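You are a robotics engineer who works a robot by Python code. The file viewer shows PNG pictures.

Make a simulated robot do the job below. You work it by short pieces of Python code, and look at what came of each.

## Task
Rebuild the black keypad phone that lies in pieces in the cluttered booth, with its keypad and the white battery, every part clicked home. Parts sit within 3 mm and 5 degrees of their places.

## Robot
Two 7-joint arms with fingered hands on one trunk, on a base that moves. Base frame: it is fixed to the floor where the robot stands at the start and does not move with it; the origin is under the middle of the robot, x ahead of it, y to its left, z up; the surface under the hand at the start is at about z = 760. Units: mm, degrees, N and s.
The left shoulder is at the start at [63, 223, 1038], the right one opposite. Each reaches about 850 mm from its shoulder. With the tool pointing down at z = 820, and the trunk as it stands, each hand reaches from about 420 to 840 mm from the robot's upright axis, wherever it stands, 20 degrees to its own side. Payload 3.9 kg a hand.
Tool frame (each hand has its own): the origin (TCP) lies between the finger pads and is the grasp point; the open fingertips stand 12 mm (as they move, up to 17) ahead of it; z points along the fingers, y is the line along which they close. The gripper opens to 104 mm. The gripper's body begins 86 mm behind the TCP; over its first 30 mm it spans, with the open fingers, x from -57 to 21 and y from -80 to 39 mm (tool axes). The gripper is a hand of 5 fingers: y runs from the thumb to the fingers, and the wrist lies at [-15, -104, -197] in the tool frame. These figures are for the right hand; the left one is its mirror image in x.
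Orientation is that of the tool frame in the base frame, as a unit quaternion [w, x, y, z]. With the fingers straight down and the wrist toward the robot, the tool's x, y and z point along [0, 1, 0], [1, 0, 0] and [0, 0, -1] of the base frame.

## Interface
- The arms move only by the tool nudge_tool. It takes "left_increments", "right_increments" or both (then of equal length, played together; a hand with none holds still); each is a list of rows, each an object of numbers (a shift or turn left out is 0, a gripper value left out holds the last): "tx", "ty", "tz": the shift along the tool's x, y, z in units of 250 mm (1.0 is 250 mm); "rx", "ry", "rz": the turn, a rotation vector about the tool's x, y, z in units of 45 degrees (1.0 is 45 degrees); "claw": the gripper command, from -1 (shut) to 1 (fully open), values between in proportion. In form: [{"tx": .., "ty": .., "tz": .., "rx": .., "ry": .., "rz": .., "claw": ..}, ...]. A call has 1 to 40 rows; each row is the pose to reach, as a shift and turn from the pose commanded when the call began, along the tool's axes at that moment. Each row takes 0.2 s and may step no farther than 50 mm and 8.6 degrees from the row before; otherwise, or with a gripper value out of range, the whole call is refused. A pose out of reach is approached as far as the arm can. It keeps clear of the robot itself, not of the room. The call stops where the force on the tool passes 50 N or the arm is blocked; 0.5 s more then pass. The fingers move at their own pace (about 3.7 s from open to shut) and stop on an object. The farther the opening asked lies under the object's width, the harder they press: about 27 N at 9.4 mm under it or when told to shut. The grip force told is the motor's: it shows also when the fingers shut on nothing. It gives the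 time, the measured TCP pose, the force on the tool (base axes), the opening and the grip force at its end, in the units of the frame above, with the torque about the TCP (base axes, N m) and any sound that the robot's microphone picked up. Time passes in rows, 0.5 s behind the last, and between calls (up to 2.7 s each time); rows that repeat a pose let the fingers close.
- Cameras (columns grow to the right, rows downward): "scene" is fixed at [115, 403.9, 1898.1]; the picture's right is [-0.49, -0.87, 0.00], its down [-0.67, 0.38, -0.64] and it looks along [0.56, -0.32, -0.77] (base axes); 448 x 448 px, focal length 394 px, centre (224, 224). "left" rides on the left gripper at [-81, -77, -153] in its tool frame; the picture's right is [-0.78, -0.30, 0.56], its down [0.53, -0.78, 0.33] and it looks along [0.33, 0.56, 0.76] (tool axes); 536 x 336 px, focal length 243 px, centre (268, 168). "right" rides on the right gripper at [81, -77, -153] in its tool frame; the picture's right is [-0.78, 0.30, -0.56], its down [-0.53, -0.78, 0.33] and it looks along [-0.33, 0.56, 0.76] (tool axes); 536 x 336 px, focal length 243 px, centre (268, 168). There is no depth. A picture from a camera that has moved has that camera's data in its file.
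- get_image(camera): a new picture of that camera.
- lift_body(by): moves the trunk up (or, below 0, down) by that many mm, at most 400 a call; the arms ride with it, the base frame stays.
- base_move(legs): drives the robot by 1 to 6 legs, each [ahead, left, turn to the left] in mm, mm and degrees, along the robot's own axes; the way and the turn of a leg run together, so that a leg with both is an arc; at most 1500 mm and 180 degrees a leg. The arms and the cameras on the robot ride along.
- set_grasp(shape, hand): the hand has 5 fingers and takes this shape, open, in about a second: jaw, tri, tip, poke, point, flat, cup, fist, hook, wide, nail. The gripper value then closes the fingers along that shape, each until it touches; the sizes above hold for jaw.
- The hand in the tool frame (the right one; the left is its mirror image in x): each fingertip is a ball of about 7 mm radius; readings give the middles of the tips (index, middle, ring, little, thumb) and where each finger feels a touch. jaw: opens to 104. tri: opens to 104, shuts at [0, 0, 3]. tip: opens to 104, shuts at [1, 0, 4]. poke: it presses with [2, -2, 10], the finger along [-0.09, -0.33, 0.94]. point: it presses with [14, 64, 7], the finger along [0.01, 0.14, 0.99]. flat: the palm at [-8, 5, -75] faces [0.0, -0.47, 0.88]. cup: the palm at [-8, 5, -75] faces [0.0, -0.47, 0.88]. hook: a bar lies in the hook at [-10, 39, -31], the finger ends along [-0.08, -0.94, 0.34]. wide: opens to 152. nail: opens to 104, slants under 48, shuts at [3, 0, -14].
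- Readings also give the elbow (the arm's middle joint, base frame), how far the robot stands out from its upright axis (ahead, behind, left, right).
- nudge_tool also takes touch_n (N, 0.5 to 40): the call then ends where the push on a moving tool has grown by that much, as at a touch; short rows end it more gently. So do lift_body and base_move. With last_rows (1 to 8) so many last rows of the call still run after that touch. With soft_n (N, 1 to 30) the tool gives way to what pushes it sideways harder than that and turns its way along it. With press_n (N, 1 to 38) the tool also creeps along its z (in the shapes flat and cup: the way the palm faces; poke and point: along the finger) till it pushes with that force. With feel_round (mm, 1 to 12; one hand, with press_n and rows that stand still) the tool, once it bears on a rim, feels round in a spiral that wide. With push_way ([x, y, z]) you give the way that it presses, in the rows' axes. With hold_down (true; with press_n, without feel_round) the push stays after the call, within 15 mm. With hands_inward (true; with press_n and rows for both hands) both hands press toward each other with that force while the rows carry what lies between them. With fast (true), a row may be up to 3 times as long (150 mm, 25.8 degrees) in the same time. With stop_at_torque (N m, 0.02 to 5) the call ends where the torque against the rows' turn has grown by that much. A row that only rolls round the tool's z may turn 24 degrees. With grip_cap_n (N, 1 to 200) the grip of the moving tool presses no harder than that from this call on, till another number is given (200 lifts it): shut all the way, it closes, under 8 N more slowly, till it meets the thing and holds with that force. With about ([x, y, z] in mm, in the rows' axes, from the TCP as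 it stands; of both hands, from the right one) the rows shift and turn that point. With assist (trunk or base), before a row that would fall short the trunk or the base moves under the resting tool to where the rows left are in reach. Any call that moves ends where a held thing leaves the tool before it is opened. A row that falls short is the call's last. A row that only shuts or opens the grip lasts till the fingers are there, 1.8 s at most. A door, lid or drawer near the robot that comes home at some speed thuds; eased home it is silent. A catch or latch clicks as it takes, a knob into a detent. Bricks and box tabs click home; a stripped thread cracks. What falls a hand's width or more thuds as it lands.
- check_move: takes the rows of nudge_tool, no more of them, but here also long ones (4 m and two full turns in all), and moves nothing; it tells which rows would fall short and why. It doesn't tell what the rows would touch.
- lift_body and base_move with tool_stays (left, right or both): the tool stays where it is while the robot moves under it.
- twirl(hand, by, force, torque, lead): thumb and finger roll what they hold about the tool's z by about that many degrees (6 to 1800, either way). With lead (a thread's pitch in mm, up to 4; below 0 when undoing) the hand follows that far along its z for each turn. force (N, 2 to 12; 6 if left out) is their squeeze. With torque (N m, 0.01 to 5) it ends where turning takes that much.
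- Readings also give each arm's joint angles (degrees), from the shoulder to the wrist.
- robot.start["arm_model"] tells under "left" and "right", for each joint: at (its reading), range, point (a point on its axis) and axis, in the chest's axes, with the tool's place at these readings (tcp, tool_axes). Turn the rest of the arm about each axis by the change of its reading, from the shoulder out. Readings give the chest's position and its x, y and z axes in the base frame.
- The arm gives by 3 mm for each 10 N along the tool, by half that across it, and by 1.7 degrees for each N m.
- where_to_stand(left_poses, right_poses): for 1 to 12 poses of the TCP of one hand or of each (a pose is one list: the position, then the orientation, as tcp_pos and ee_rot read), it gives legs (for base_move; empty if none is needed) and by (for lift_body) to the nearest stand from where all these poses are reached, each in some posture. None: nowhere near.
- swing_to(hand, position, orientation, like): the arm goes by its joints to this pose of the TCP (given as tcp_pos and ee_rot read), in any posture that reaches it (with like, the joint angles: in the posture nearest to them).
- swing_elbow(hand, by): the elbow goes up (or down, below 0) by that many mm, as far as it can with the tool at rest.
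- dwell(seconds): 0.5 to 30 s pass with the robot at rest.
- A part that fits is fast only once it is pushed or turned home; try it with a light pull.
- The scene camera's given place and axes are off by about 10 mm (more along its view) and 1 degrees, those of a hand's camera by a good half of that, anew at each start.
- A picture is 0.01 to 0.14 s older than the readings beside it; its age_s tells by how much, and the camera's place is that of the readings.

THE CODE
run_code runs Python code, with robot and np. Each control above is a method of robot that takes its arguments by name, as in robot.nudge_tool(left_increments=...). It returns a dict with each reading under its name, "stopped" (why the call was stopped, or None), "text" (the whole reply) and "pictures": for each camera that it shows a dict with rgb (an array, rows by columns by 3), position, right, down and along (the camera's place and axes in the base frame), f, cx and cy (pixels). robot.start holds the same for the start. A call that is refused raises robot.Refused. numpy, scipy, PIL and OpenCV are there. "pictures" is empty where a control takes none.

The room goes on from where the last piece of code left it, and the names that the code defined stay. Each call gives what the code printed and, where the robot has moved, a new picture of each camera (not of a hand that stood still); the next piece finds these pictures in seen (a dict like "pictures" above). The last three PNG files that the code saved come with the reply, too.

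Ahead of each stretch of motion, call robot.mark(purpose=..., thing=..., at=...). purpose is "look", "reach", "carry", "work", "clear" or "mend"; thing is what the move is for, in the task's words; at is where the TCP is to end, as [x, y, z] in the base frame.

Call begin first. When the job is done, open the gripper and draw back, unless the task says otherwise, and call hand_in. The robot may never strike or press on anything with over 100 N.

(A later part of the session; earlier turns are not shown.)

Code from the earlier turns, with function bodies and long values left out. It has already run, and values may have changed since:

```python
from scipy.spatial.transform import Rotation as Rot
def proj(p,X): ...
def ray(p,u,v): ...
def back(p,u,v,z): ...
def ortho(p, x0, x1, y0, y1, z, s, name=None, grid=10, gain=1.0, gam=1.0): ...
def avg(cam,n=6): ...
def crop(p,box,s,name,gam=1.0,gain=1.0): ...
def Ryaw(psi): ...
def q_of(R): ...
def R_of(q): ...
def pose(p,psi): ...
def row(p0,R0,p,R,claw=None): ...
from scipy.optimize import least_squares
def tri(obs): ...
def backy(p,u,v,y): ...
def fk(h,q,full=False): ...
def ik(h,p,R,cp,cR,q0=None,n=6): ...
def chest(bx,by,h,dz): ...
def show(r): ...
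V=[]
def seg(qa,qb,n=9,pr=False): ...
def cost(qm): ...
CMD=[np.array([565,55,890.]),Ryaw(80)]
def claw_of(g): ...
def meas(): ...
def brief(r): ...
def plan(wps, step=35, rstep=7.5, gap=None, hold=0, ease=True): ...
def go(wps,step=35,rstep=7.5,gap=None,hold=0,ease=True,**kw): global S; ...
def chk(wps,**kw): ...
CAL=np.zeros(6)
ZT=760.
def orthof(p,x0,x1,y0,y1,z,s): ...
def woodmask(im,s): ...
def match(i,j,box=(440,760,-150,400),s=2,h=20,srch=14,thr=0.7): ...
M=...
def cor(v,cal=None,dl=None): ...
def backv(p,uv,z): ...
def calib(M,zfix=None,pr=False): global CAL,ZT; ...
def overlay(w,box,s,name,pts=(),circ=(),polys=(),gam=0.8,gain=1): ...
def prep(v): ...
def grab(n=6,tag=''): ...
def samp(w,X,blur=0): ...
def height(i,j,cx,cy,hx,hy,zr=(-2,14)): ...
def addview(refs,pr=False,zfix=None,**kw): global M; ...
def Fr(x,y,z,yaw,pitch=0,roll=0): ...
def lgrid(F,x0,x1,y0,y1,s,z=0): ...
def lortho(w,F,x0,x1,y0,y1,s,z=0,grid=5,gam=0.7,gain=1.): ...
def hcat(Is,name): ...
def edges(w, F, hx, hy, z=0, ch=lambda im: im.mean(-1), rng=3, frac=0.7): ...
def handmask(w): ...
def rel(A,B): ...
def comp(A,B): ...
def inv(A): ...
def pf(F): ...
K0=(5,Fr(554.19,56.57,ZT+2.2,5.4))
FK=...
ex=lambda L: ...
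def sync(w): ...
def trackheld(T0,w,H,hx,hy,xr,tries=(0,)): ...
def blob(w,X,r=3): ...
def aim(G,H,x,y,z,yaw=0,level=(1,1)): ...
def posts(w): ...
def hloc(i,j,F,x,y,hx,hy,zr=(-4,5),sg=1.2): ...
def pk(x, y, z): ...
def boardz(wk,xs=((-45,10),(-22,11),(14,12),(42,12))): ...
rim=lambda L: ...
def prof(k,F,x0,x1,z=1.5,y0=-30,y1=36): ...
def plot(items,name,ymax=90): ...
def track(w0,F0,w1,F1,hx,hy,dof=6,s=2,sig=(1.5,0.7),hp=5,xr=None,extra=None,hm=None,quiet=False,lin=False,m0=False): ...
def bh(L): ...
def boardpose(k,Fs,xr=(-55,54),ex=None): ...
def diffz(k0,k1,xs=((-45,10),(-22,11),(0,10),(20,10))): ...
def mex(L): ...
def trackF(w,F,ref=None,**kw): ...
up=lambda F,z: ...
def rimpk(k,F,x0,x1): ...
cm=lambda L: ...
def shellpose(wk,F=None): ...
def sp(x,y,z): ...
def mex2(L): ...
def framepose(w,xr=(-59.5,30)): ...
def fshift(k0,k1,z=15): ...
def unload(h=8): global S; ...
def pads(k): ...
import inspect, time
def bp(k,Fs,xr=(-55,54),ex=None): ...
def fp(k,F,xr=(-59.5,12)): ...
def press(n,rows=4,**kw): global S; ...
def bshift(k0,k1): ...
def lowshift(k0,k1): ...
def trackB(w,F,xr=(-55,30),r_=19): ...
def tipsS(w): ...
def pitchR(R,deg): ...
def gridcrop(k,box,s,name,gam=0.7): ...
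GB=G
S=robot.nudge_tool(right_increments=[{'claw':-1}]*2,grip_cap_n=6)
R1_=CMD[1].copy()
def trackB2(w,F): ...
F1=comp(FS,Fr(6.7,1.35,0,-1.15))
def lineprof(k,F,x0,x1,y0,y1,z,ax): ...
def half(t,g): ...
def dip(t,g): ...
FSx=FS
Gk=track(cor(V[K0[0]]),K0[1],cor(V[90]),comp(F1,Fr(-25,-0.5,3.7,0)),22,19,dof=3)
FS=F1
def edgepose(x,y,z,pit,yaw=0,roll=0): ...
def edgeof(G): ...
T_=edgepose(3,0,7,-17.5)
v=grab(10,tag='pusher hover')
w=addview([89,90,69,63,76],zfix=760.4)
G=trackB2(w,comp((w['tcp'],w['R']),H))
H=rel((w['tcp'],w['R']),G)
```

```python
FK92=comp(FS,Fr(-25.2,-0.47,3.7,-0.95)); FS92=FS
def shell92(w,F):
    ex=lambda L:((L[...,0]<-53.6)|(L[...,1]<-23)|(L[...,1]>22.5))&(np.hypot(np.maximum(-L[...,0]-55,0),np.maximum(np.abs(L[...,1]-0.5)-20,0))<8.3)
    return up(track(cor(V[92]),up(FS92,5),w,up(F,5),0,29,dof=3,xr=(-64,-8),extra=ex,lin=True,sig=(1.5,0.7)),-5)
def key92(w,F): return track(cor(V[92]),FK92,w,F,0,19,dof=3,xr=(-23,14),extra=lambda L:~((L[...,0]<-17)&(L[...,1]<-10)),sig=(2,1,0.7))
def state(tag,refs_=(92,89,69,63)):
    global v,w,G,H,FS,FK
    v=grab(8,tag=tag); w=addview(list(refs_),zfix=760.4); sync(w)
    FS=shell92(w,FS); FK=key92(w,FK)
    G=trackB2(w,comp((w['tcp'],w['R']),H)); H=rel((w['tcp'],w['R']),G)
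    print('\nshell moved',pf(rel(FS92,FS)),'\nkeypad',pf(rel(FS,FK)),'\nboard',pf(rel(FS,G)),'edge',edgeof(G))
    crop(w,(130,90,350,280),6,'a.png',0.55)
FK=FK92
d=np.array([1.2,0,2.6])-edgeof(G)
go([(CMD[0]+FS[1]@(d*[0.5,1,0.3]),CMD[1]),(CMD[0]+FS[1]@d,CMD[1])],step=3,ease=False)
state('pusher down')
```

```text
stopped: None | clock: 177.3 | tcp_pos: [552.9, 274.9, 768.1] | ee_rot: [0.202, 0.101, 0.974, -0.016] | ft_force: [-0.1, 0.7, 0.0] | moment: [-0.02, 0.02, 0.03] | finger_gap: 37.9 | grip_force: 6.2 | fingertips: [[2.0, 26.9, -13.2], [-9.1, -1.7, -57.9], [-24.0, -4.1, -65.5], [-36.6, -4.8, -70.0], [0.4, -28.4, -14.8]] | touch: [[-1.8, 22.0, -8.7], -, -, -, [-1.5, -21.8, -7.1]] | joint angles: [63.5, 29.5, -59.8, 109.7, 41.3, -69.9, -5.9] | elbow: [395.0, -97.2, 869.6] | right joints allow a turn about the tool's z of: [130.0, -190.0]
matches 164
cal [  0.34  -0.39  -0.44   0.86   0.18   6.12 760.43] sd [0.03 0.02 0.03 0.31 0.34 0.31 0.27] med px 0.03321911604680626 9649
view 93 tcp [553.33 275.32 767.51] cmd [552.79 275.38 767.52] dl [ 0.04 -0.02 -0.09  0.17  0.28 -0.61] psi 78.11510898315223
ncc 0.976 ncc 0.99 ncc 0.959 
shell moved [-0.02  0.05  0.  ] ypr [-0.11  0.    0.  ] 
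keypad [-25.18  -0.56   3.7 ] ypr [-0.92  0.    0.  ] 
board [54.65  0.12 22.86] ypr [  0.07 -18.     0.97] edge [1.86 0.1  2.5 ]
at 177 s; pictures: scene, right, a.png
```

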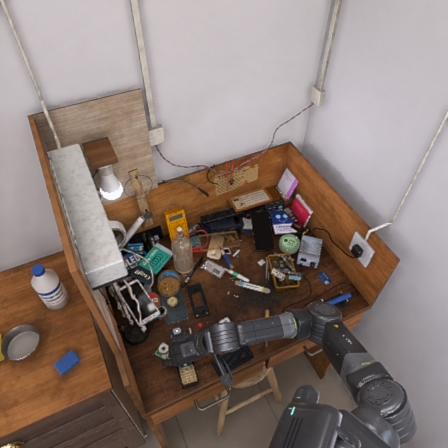

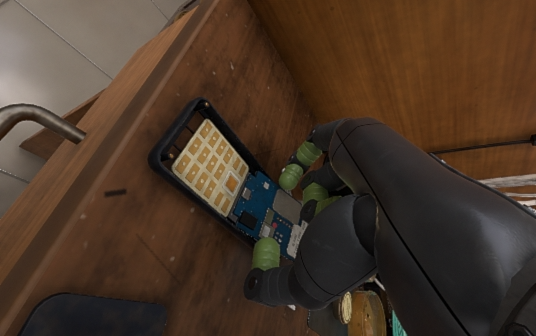

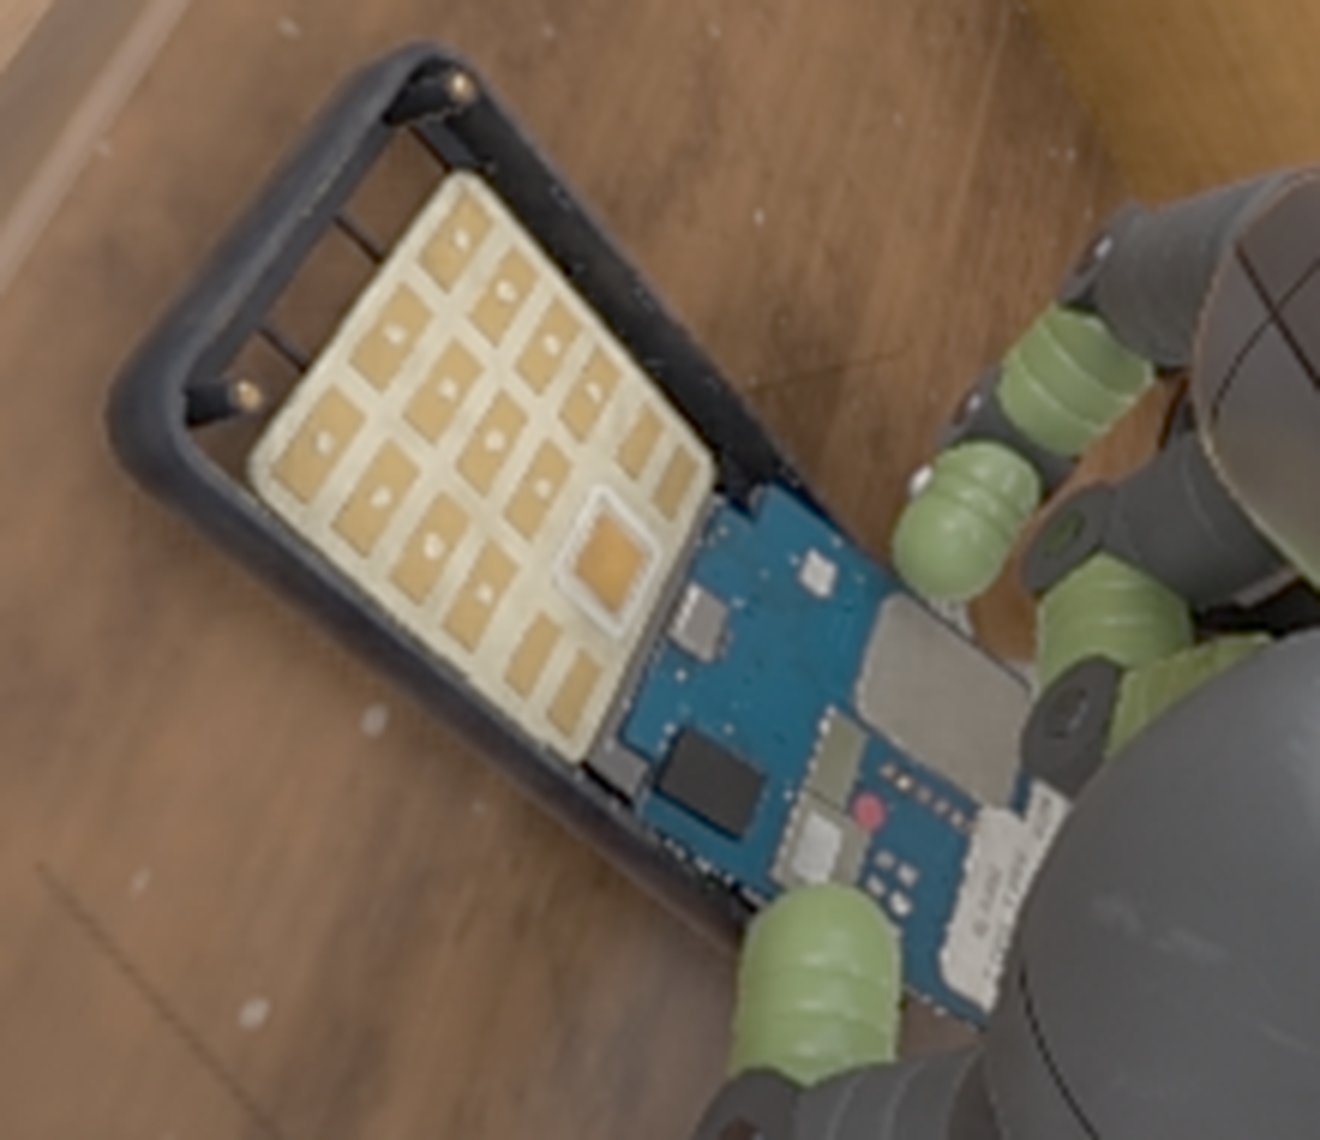

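```python
go([(CMD[0]+FS[1]@[-3,0,0],CMD[1]),(CMD[0]+FS[1]@[-6.3,0.4,0],CMD[1])],step=2.2,ease=False)
state('push1')
```

```text
stopped: None | clock: 178.2 | tcp_pos: [547.4, 276.8, 767.5] | ee_rot: [0.202, 0.101, 0.974, -0.016] | ft_force: [0.0, 0.4, -0.2] | moment: [-0.04, -0.02, -0.01] | finger_gap: 37.9 | grip_force: 5.6 | fingertips: [[2.0, 26.9, -13.2], [-9.1, -1.7, -57.9], [-24.0, -4.1, -65.5], [-36.6, -4.8, -70.0], [0.4, -28.4, -14.8]] | touch: [[-1.8, 22.1, -7.5], -, -, -, [-2.4, -21.9, -7.4]] | joint angles: [63.3, 29.4, -59.9, 110.7, 40.8, -70.5, -5.1] | elbow: [394.6, -98.8, 867.3] | right joints allow a turn about the tool's z of: [120.0, -190.0]
matches 153
cal [  0.34  -0.39  -0.44   0.91   0.23   6.15 760.41] sd [0.03 0.02 0.03 0.31 0.34 0.31 0.27] med px 0.033320034548403835 9802
view 94 tcp [547.54 276.63 767.87] cmd [547.24 277.   767.51] dl [ 0.07 -0.   -0.02 -0.03 -0.77  0.64] psi 78.15045391056762
ncc 0.931 ncc 0.989 ncc 0.957 
shell moved [-0.02 -0.02  0.  ] ypr [-0.12  0.    0.  ] 
keypad [-28.78  -0.98   3.7 ] ypr [0.42 0.   0.  ] 
board [48.9   0.45 22.97] ypr [  0.32 -17.58   0.75] edge [-4.04  0.19  3.  ]
at 178 s; pictures: scene, right, a.png
```

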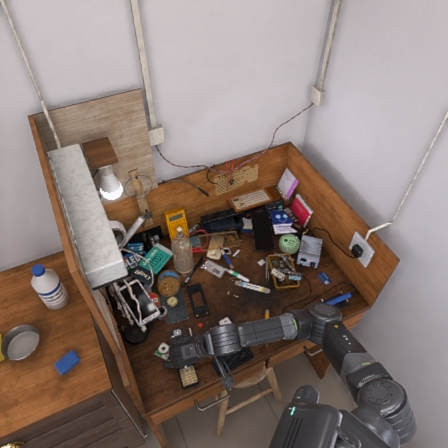

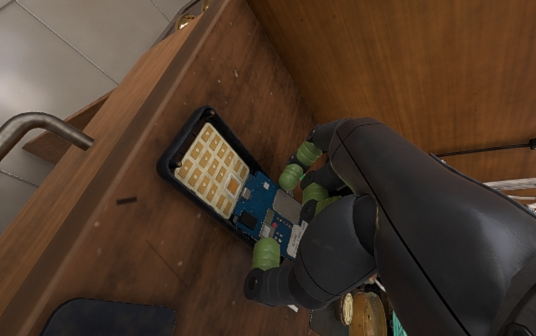

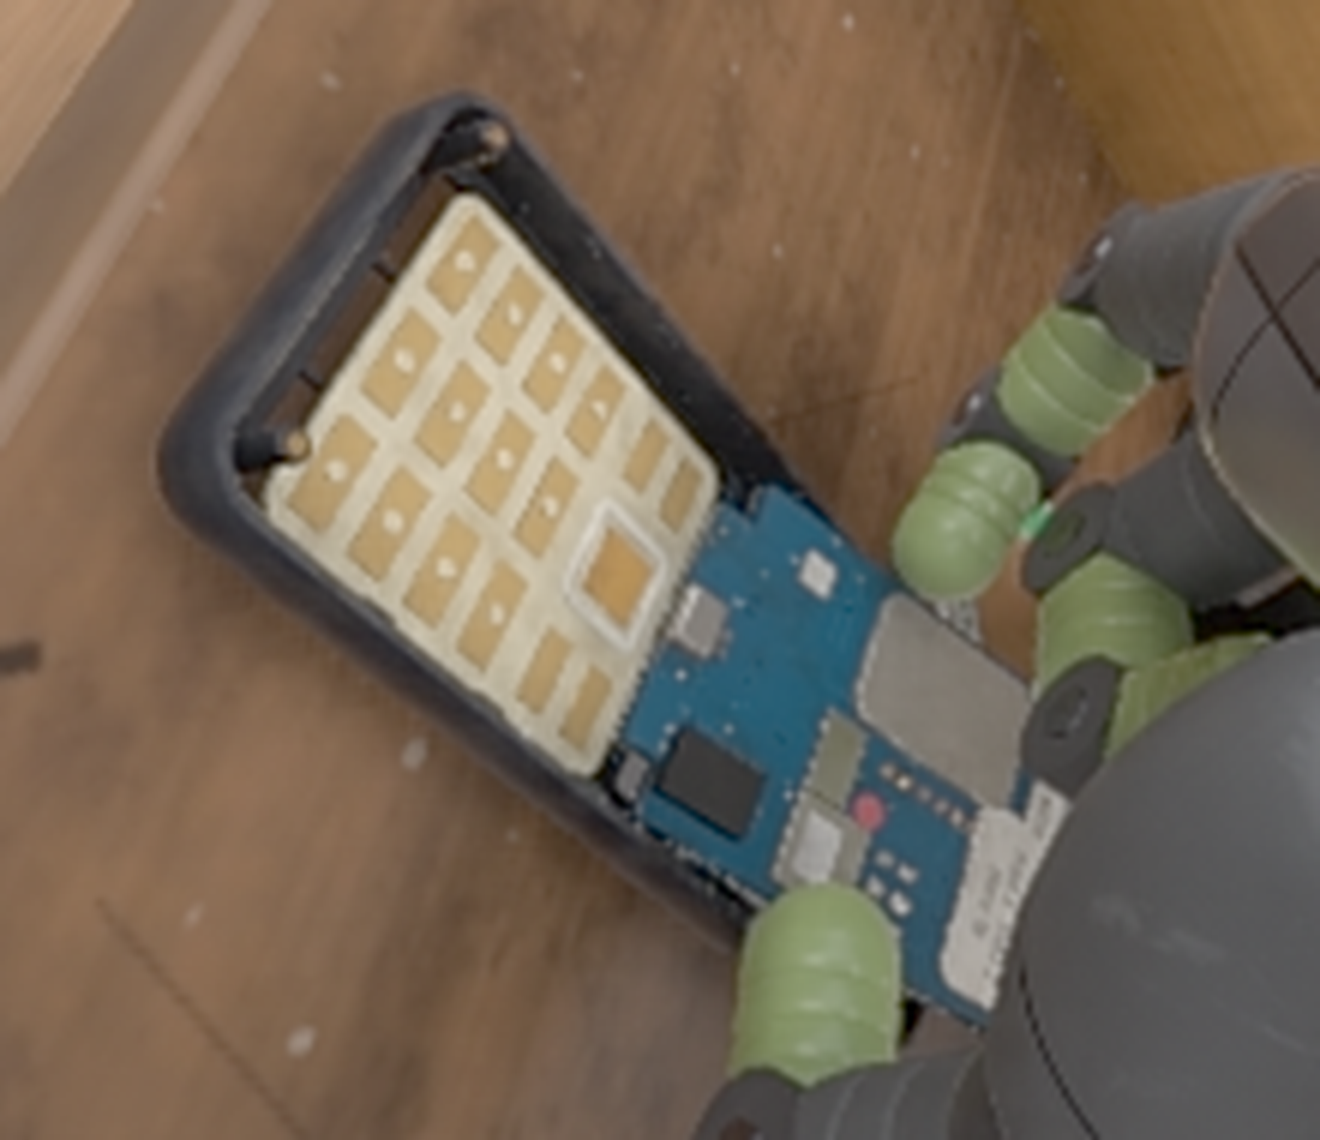

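```python
go([(CMD[0]+FS[1]@[-1.3,0.85,-0.5],CMD[1])],step=2.2,ease=False)
state('push2')
hcat([lortho(w,FS,-66,10,-32,32,10,z=1.1,gam=0.55),lortho(w,FS,-66,10,-32,32,10,z=3.7,gam=0.55)],'c.png')
```

```text
stopped: None | clock: 178.7 | tcp_pos: [544.6, 278.7, 766.3] | ee_rot: [0.202, 0.101, 0.974, -0.016] | ft_force: [0.3, 0.6, -0.6] | moment: [-0.01, 0.01, 0.01] | finger_gap: 37.9 | grip_force: 6.5 | fingertips: [[2.0, 26.9, -13.2], [-9.1, -1.7, -57.9], [-24.0, -4.1, -65.5], [-36.6, -4.8, -70.0], [0.4, -28.4, -14.8]] | touch: [[-1.9, 21.6, -7.2], -, -, -, [-2.2, -22.3, -7.5]] | joint angles: [63.1, 29.2, -60.1, 110.9, 40.4, -70.6, -4.8] | elbow: [394.1, -98.8, 867.3] | right joints allow a turn about the tool's z of: [120.0, -190.0]
matches 146
cal [  0.34  -0.39  -0.44   0.84   0.25   6.24 760.31] sd [0.03 0.02 0.03 0.3  0.34 0.3  0.26] med px 0.03333816141716209 9948
view 95 tcp [545.78 277.58 766.47] cmd [546.44 277.73 767.37] dl [ 0.06  0.01 -0.04  1.13 -1.17 -0.02] psi 78.13397225352517
ncc 0.704 ncc 0.977 ncc 0.936 
shell moved [-1.62 -0.23  0.  ] ypr [-0.76  0.    0.  ] 
keypad [-29.73  -1.36   3.7 ] ypr [1.11 0.   0.  ] 
board [48.8   1.84 21.38] ypr [  0.85 -17.4    0.55] edge [-4.19  1.08  1.57]
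at 179 s; pictures: scene, a.png, c.png
```

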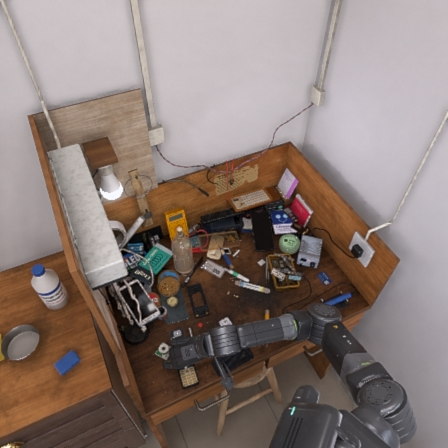

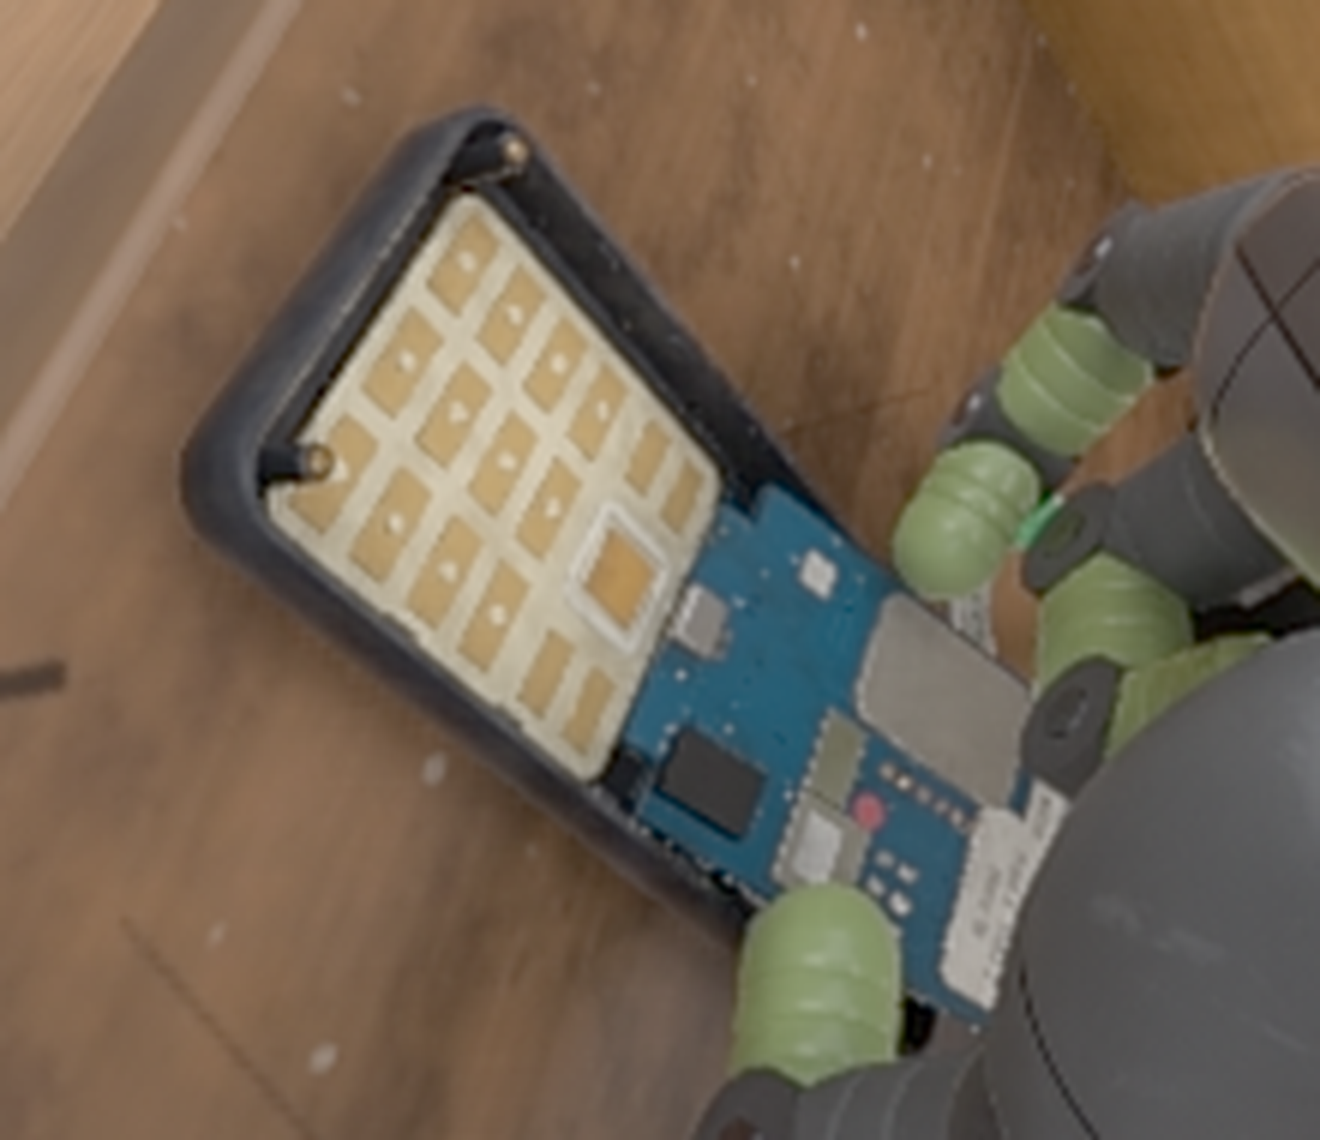

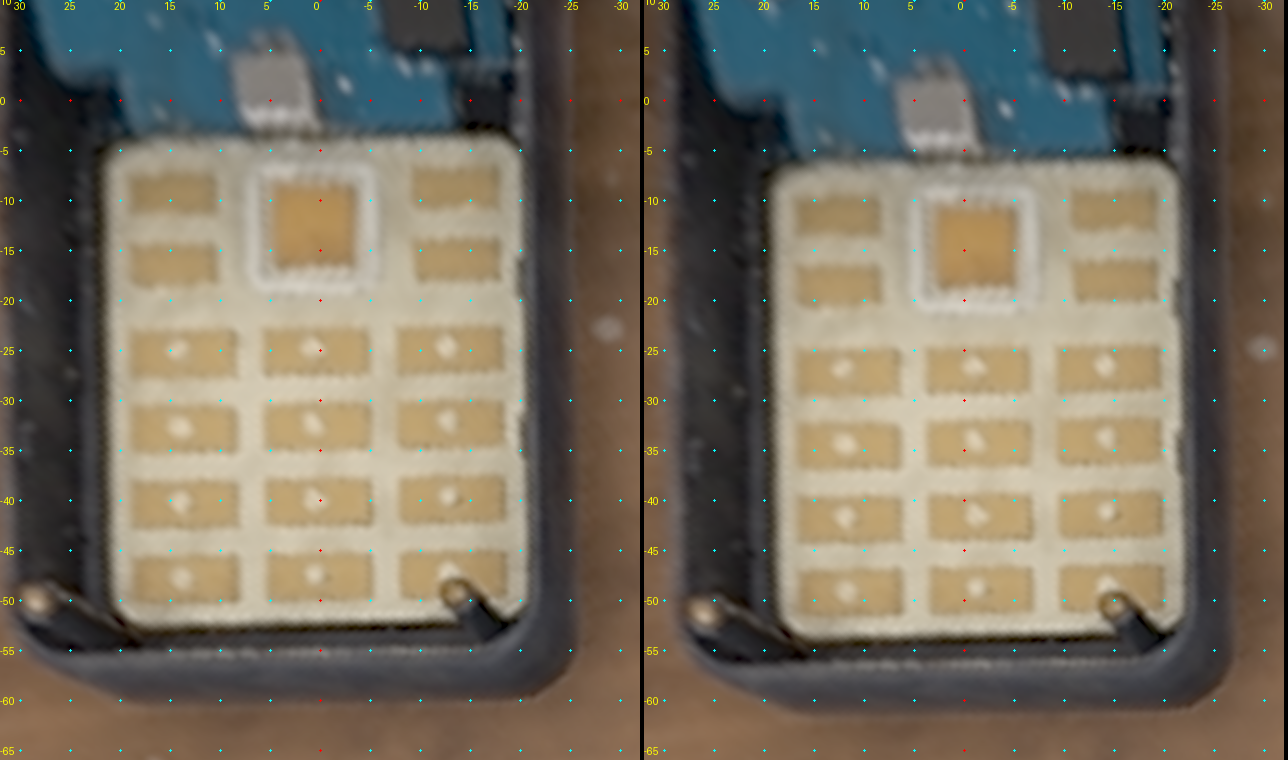

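```python
def nearphone(P): 
    q=FS[1].T@(P-FS[0]); return (-33<q[1]<40 and q[0]<140) or P[0]<452
print(sum(1 for m in M if m[1]>=84 and nearphone(m[5])))
for j in (92,93,94,95):
    for i in sorted(set(m[0] for m in M if m[1]==j)):
        ms=[m for m in M if m[0]==i and m[1]==j]
        e=np.array([backv(cor(V[j]),m[3][None],ZT)[0]-backv(cor(V[i]),m[2][None],ZT)[0] for m in ms]); print(j,i,len(ms),np.median(e,0)[:2].round(2),np.abs(e).max().round(2),sum(nearphone(m[5]) for m in ms))
M=[m for m in M if not (m[1]>=84 and nearphone(m[5]))]
t0=time.time(); calib(M,zfix=760.4); print(time.time()-t0)
for j in (92,93,94,95): print(j,V[j]['dl'],cor(V[j])['tcp'])
```

```text
0
92 63 25 [-0.01  0.01] 0.28 0
92 69 31 [-0.    0.01] 0.08 0
92 76 48 [-0.01 -0.  ] 0.56 0
92 89 52 [-0.01 -0.01] 0.55 0
92 90 51 [-0.01  0.  ] 0.29 0
93 63 24 [0.01 0.  ] 0.32 0
93 69 31 [-0. -0.] 0.13 0
93 89 54 [-0.01  0.  ] 1.07 0
93 92 55 [ 0.   -0.01] 0.22 0
94 63 24 [-0.   -0.03] 0.18 0
94 69 31 [-0.   -0.02] 0.21 0
94 89 47 [-0.  0.] 0.57 0
94 92 51 [-0. -0.] 0.36 0
95 63 24 [0.01 0.  ] 0.13 0
95 69 31 [-0.01  0.01] 0.3 0
95 89 45 [-0.    0.01] 0.2 0
95 92 46 [0.   0.01] 0.47 0
cal [  0.34  -0.39  -0.44   0.84   0.25   6.24 760.31] sd [0.03 0.02 0.03 0.3  0.34 0.3  0.26] med px 0.03333877094542806 9948
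11.487282752990723
92 [ 0.08  0.03 -0.11 -0.65 -1.02  0.26] [555.53 276.11 773.14]
93 [ 0.04 -0.02 -0.08  0.13  0.33 -0.66] [553.28 275.36 767.46]
94 [ 0.07 -0.   -0.02 -0.08 -0.74  0.64] [547.48 276.65 767.86]
95 [ 0.06  0.01 -0.04  1.13 -1.17 -0.02] [545.78 277.58 766.47]
at 179 s; pictures: none, as the robot has not moved
```

```python
def shell92(w,F):
    ex=lambda L:((L[...,0]<-57.5)|(L[...,1]<-24.3)|(L[...,1]>23.5))&(np.hypot(np.maximum(-L[...,0]-56,0),np.maximum(np.abs(L[...,1])-21.5,0))<8.5)
    return up(track(cor(V[92]),up(FS92,5),w,up(F,5),0,30,dof=3,xr=(-65,-2),extra=ex,lin=True,sig=(1.5,0.7)),-5)
for k in (93,94,95):
    Fk=shell92(cor(V[k]),FS92); Kk=key92(cor(V[k]),comp(Fk,Fr({93:-25,94:-28.8,95:-31}[k],-0.8,3.7,0))); print(k,pf(rel(FS92,Fk)),'key',pf(rel(Fk,Kk)))
    K6=track(cor(V[92]),FK92,cor(V[k]),Kk,0,19,dof=6,xr=(-23,20),extra=lambda L:~((L[...,0]<-15)&(L[...,1]<-9)),sig=(1,0.7)); print('   6dof',pf(rel(Fk,K6)))
FS=Fk; FK=Kk; w=cor(V[95])
```

```text
ncc 0.984 ncc 0.99 93 [-0.03  0.07  0.  ] ypr [-0.17  0.    0.  ] key [-25.17  -0.62   3.7 ] ypr [-0.86  0.    0.  ]
ncc 0.984    6dof [-25.27  -0.73   3.85] ypr [-0.87  0.18 -0.27]
ncc 0.974 ncc 0.989 94 [-0.14 -0.12  0.  ] ypr [-0.36  0.    0.  ] key [-28.66  -1.02   3.7 ] ypr [0.63 0.   0.  ]
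ncc 0.987    6dof [-28.52  -0.86   3.46] ypr [ 0.75  0.38 -0.16]
ncc 0.948 ncc 0.977 95 [-0.21 -0.19  0.  ] ypr [-0.55  0.    0.  ] key [-31.14  -1.3    3.7 ] ypr [0.9 0.  0. ]
ncc 0.982    6dof [-30.75  -0.92   3.1 ] ypr [ 0.78  0.36 -0.57]
at 179 s; pictures: none, as the robot has not moved
```

```python
FS=comp(FS92,Fr(-0.05,0.05,0,-0.1))
T_=edgepose(-8,0,15,0)
robot.mark(purpose='carry',thing='main board',at=sp(-26,0,763).tolist())
go([(CMD[0]+FS[1]@[1,0,6],CMD[1],5),T_],step=8,rstep=6)
v=grab(10,tag='keypad check'); w=addview([89,90,91,69,63],zfix=760.4); sync(w)
G=trackB2(w,comp((w['tcp'],w['R']),H)); H=rel((w['tcp'],w['R']),G); print('board',pf(rel(FS,G)),'edge',edgeof(G))
print(posts(w))
n=len(V)-1
FKc=comp(FS,Fr(-30.7,-0.7,3.3,0.5))
for y in (13.3,0,-13.3): print('keypad',y,[hloc(n,95,FKc,x,y,3.7,6.5,sg=1.5) for x in (-19.5,-12,-4.5,3,11.5,18.5)])
FKc=comp(FS,Fr(-25.2,-0.5,3.3,-0.9))
for y in (13.3,0,-13.3): print('before',y,[hloc(90,93,FKc,x,y,3.7,6.5,sg=1.5) for x in (-19.5,-12,-4.5,3,11.5,18.5)])
crop(w,(130,100,350,290),6,'a.png',0.55)
hcat([lortho(w,FS,-66,10,-32,32,10,z=1.1,gam=0.55),lortho(w,FS,-66,10,-32,32,10,z=3.5,gam=0.55)],'c.png')
```

```text
stopped: None | clock: 180.1 | tcp_pos: [543.6, 277.2, 770.1] | ee_rot: [0.05, 0.108, 0.993, -0.008] | ft_force: [-0.9, 0.2, 0.7] | moment: [0.03, 0.03, 0.0] | finger_gap: 38.0 | grip_force: 6.7 | fingertips: [[2.0, 26.9, -13.2], [-9.1, -1.7, -57.9], [-24.0, -4.1, -65.5], [-36.6, -4.8, -70.0], [2.0, -27.8, -14.5]] | touch: [[-1.1, 21.7, -8.0], -, -, -, [-0.7, -21.7, -7.1]] | joint angles: [65.3, 27.7, -54.8, 100.9, 60.5, -72.9, -8.9] | elbow: [404.5, -87.3, 878.1] | right joints allow a turn about the tool's z of: [90.0, -160.0]
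matches 198
cal [  0.34  -0.38  -0.44   0.84   0.25   6.24 760.3 ] sd [0.03 0.02 0.03 0.3  0.34 0.3  0.26] med px 0.033244457539900005 10146
view 96 tcp [544.5  278.08 770.32] cmd [543.32 277.09 770.6 ] dl [ 0.02 -0.05  0.04  0.33  0.68  0.6 ] psi 77.68059210849427
ncc 0.962 board [48.52  0.62 18.3 ] ypr [-1.73  0.19 -0.76] edge [-7.96  2.28 15.43]
[[-56.44, 19.15], [-56.24, -18.87]]
keypad 13.3 ['2.77(0.96)', '2.72(0.98)', '2.67(0.98)', '2.82(0.98)', '2.92(0.97)', '2.77(0.93)']
keypad 0 ['2.77(0.99)', '2.82(0.99)', '2.92(1.00)', '2.82(0.99)', '3.47(0.98)', '3.27(0.98)']
keypad -13.3 ['4.72(0.78)', '2.62(0.97)', '3.22(0.95)', '2.87(0.97)', '2.97(0.99)', '3.22(0.97)']
before 13.3 ['3.37(0.93)', '3.57(0.98)', '3.62(0.97)', '3.57(0.97)', '4.02(0.98)', '3.87(0.97)']
before 0 ['3.32(0.98)', '3.62(0.99)', '3.57(0.98)', '3.62(0.98)', '3.97(0.99)', '3.97(0.97)']
before -13.3 ['3.37(0.95)', '3.47(0.97)', '3.67(0.98)', '3.52(0.98)', '3.82(0.99)', '4.12(0.97)']
at 180 s; pictures: scene, right, a.png, c.png
```

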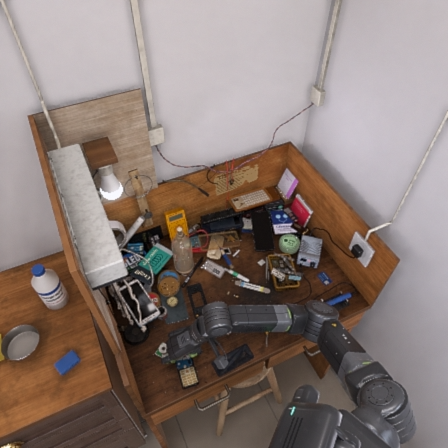

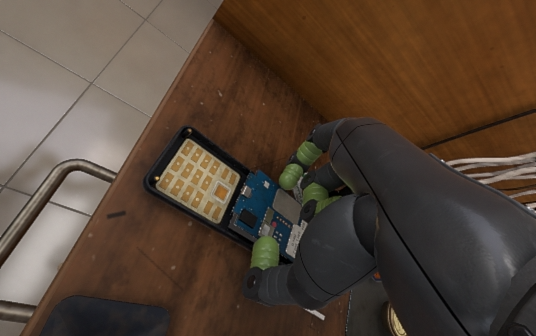

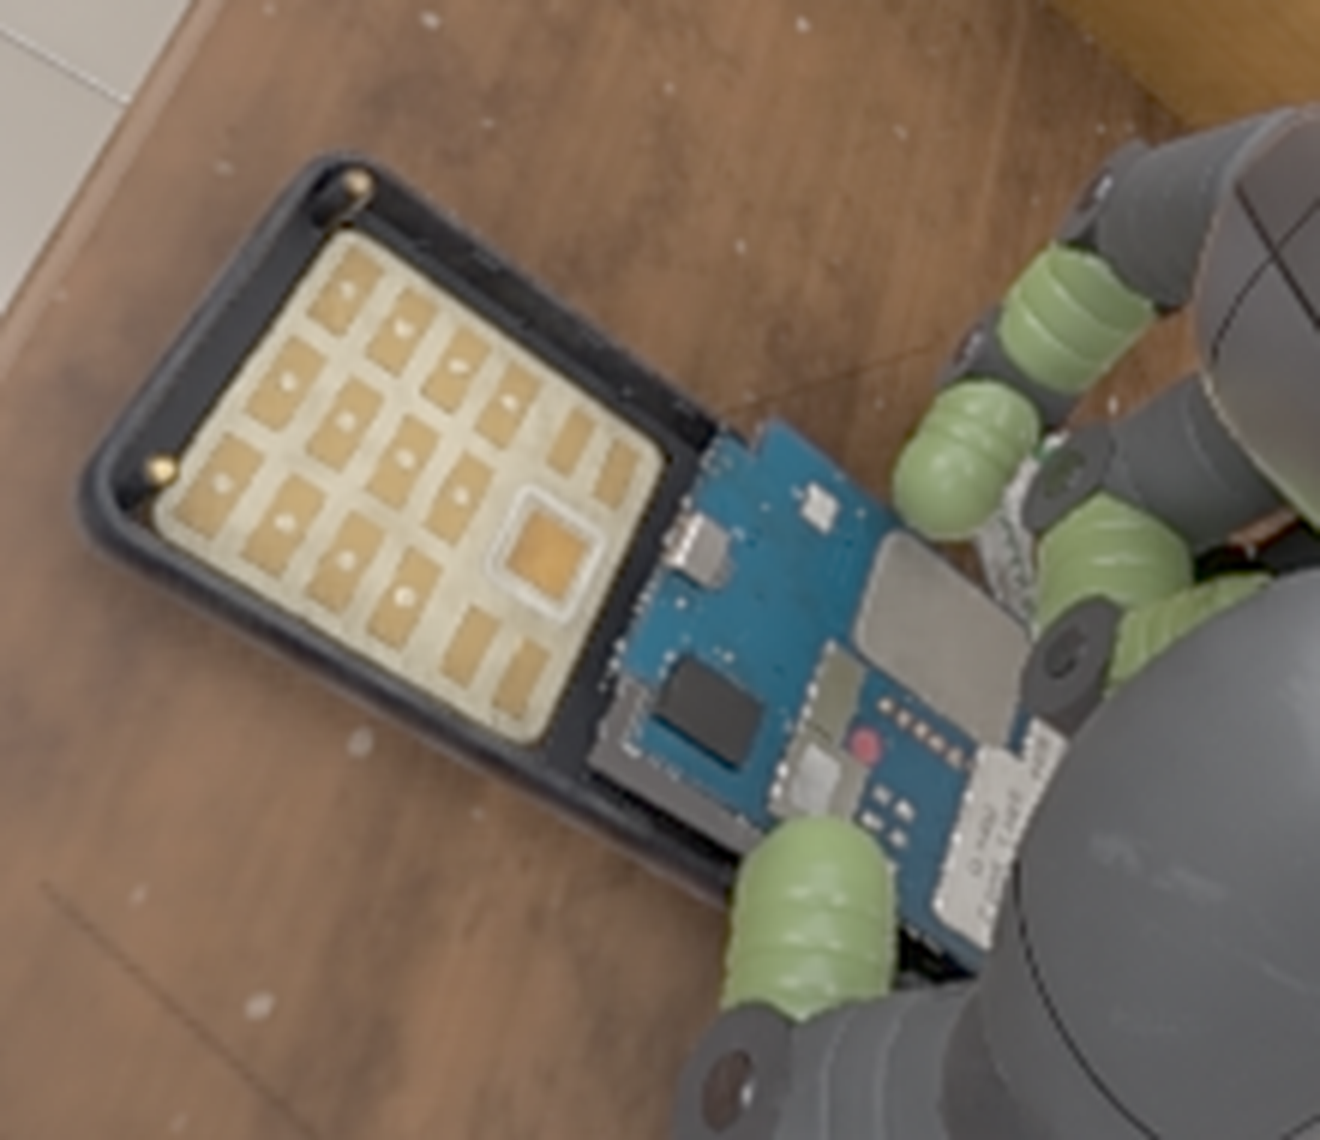

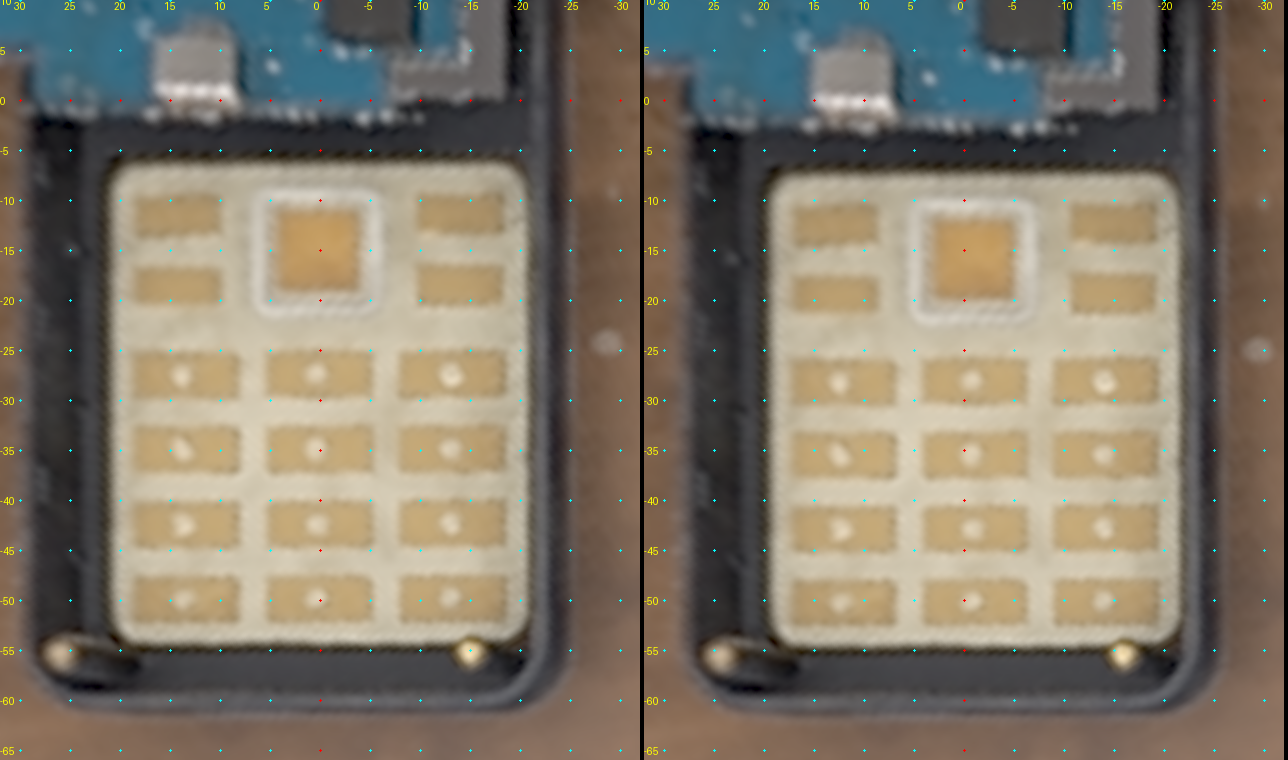

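```python
def calib1(j,Mj):
    Gd={}
    for m in Mj: Gd.setdefault(m[0],[]).append(np.r_[m[2],m[3]])
    X=np.concatenate([backv(cor(V[i]),np.array(g)[:,:2],ZT) for i,g in Gd.items()]); U=np.concatenate([np.array(g)[:,2:] for g in Gd.values()])
    def res(x):
        r=(proj(cor(V[j],CAL,x),X)-U).ravel()/0.25; r=np.sign(r)*np.sqrt(2*(np.sqrt(1+r*r)-1))
        return np.r_[r,x/[.12,.12,.12,.6,.6,.6]]
    s=least_squares(res,np.zeros(6)); V[j]['dl']=s.x; return np.median(np.abs(s.fun[:-6]))*0.25
def addview(refs,pr=False,zfix=None,**kw):
    global M
    j=len(V)-1
    new=sum([match(i,j,**kw) for i in refs],[]); M=M+new; e=calib1(j,new) if new else -1; w=cor(V[j]); print('view',j,'n',len(new),'px',round(e,3),'tcp',w['tcp'],'cmd',CMD[0],'dl',V[j]['dl'],'psi',round(np.degrees(np.arctan2(w['R'][1,1],w['R'][0,1])),2)); return w
FS=comp(FS,Fr(-0.15,0,0,0))
T_=edgepose(-56.3,0.1,13.5,0)
go([T_],step=13)
v=grab(10,tag='board over shell 2'); w=addview([69,63,74,10,11,96]); sync(w)
G=trackB2(w,comp((w['tcp'],w['R']),H)); H=rel((w['tcp'],w['R']),G); print('board',pf(rel(FS,G)),'edge',edgeof(G))
print(posts(w))
crop(w,(190,140,380,320),6,'a.png',0.55);
```

```text
stopped: None | clock: 181.5 | tcp_pos: [495.5, 286.2, 768.5] | ee_rot: [0.054, 0.093, 0.994, -0.001] | ft_force: [0.0, 0.9, 0.8] | moment: [0.03, 0.02, -0.01] | finger_gap: 38.0 | grip_force: 6.1 | fingertips: [[2.0, 26.9, -13.2], [-9.1, -1.7, -57.9], [-24.0, -4.1, -65.5], [-36.6, -4.8, -70.0], [2.0, -27.8, -14.5]] | touch: [[-1.2, 21.2, -8.1], -, -, -, [-1.4, -21.9, -7.3]] | joint angles: [63.1, 28.7, -57.1, 110.0, 57.1, -73.1, -2.5] | elbow: [395.7, -91.7, 866.2] | right joints allow a turn about the tool's z of: [80.0, -180.0]
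view 97 n 94 px 0.024 tcp [496.   286.53 767.27] cmd [496.83 286.89 768.49] dl [ 0.03  0.02 -0.02 -0.05  0.46 -0.68] psi 79.33
ncc 0.957 board [-0.75 -0.46 15.31] ypr [ 0.18  0.48 -0.13] edge [-57.27  -0.65  12.73]
[[-56.54, 19.01], [-56.34, -18.93]]
at 182 s; pictures: scene, right, a.png
```

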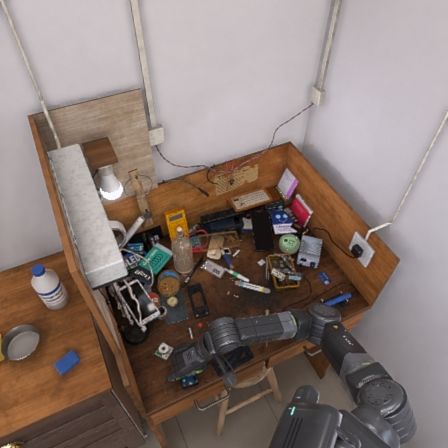

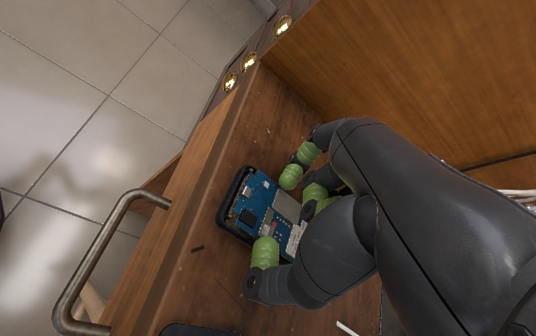

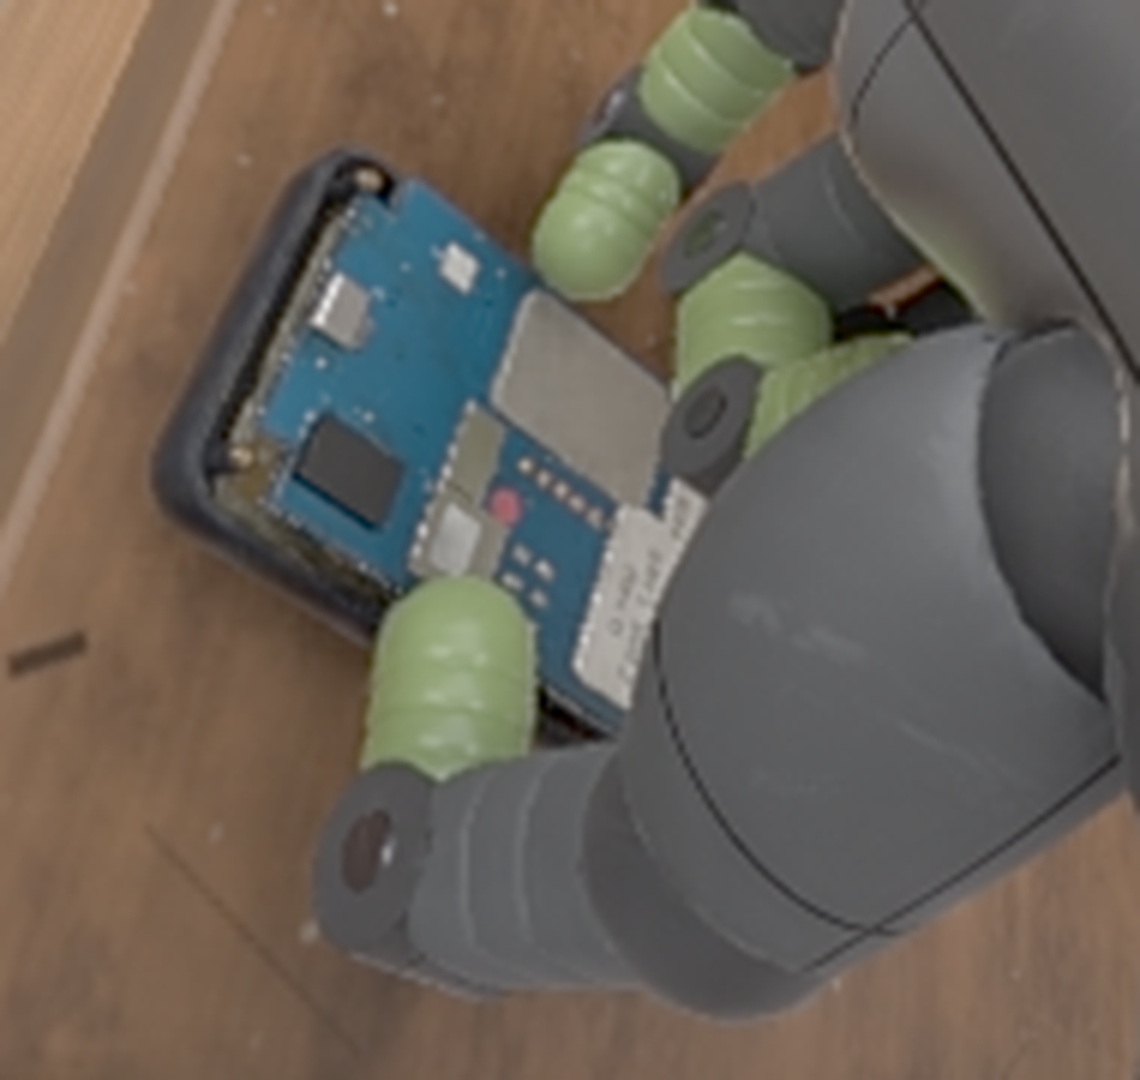

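```python
go([(CMD[0]+FS[1]@[0.5,0.55,-4.6],CMD[1])],step=2.4,ease=False,touch_n=1.5)
v=grab(10,tag='board at rim 2'); w=addview([69,63,74,97]); sync(w)
G=trackB2(w,comp((w['tcp'],w['R']),H)); H=rel((w['tcp'],w['R']),G); print('board',pf(rel(FS,G)),'edge',edgeof(G))
print(posts(w))
crop(w,(190,140,380,320),6,'a.png',0.55);
```

```text
stopped: None | clock: 182.3 | tcp_pos: [496.9, 288.3, 763.9] | ee_rot: [0.053, 0.093, 0.994, -0.001] | ft_force: [-0.2, 0.3, -0.5] | moment: [0.0, -0.01, -0.02] | finger_gap: 38.0 | grip_force: 5.6 | fingertips: [[2.0, 26.9, -13.2], [-9.1, -1.7, -57.9], [-24.0, -4.1, -65.5], [-36.6, -4.8, -70.0], [2.0, -27.8, -14.5]] | touch: [[-1.4, 21.9, -8.2], -, -, -, [-0.4, -21.6, -7.3]] | joint angles: [62.8, 28.6, -57.3, 109.6, 56.8, -72.8, -2.8] | elbow: [393.1, -95.8, 862.2] | right joints allow a turn about the tool's z of: [80.0, -180.0]
view 98 n 69 px 0.025 tcp [496.58 287.46 763.74] cmd [496.61 286.97 762.67] dl [ 0.03  0.01 -0.01 -0.87 -0.38 -0.22] psi 79.35
ncc 0.957 board [ 0.03  0.82 11.42] ypr [0.04 0.09 0.15] edge [-56.47   0.79   8.45]
[[-56.21, 19.21], [-56.34, -18.79]]
at 182 s; pictures: scene, right, a.png
```

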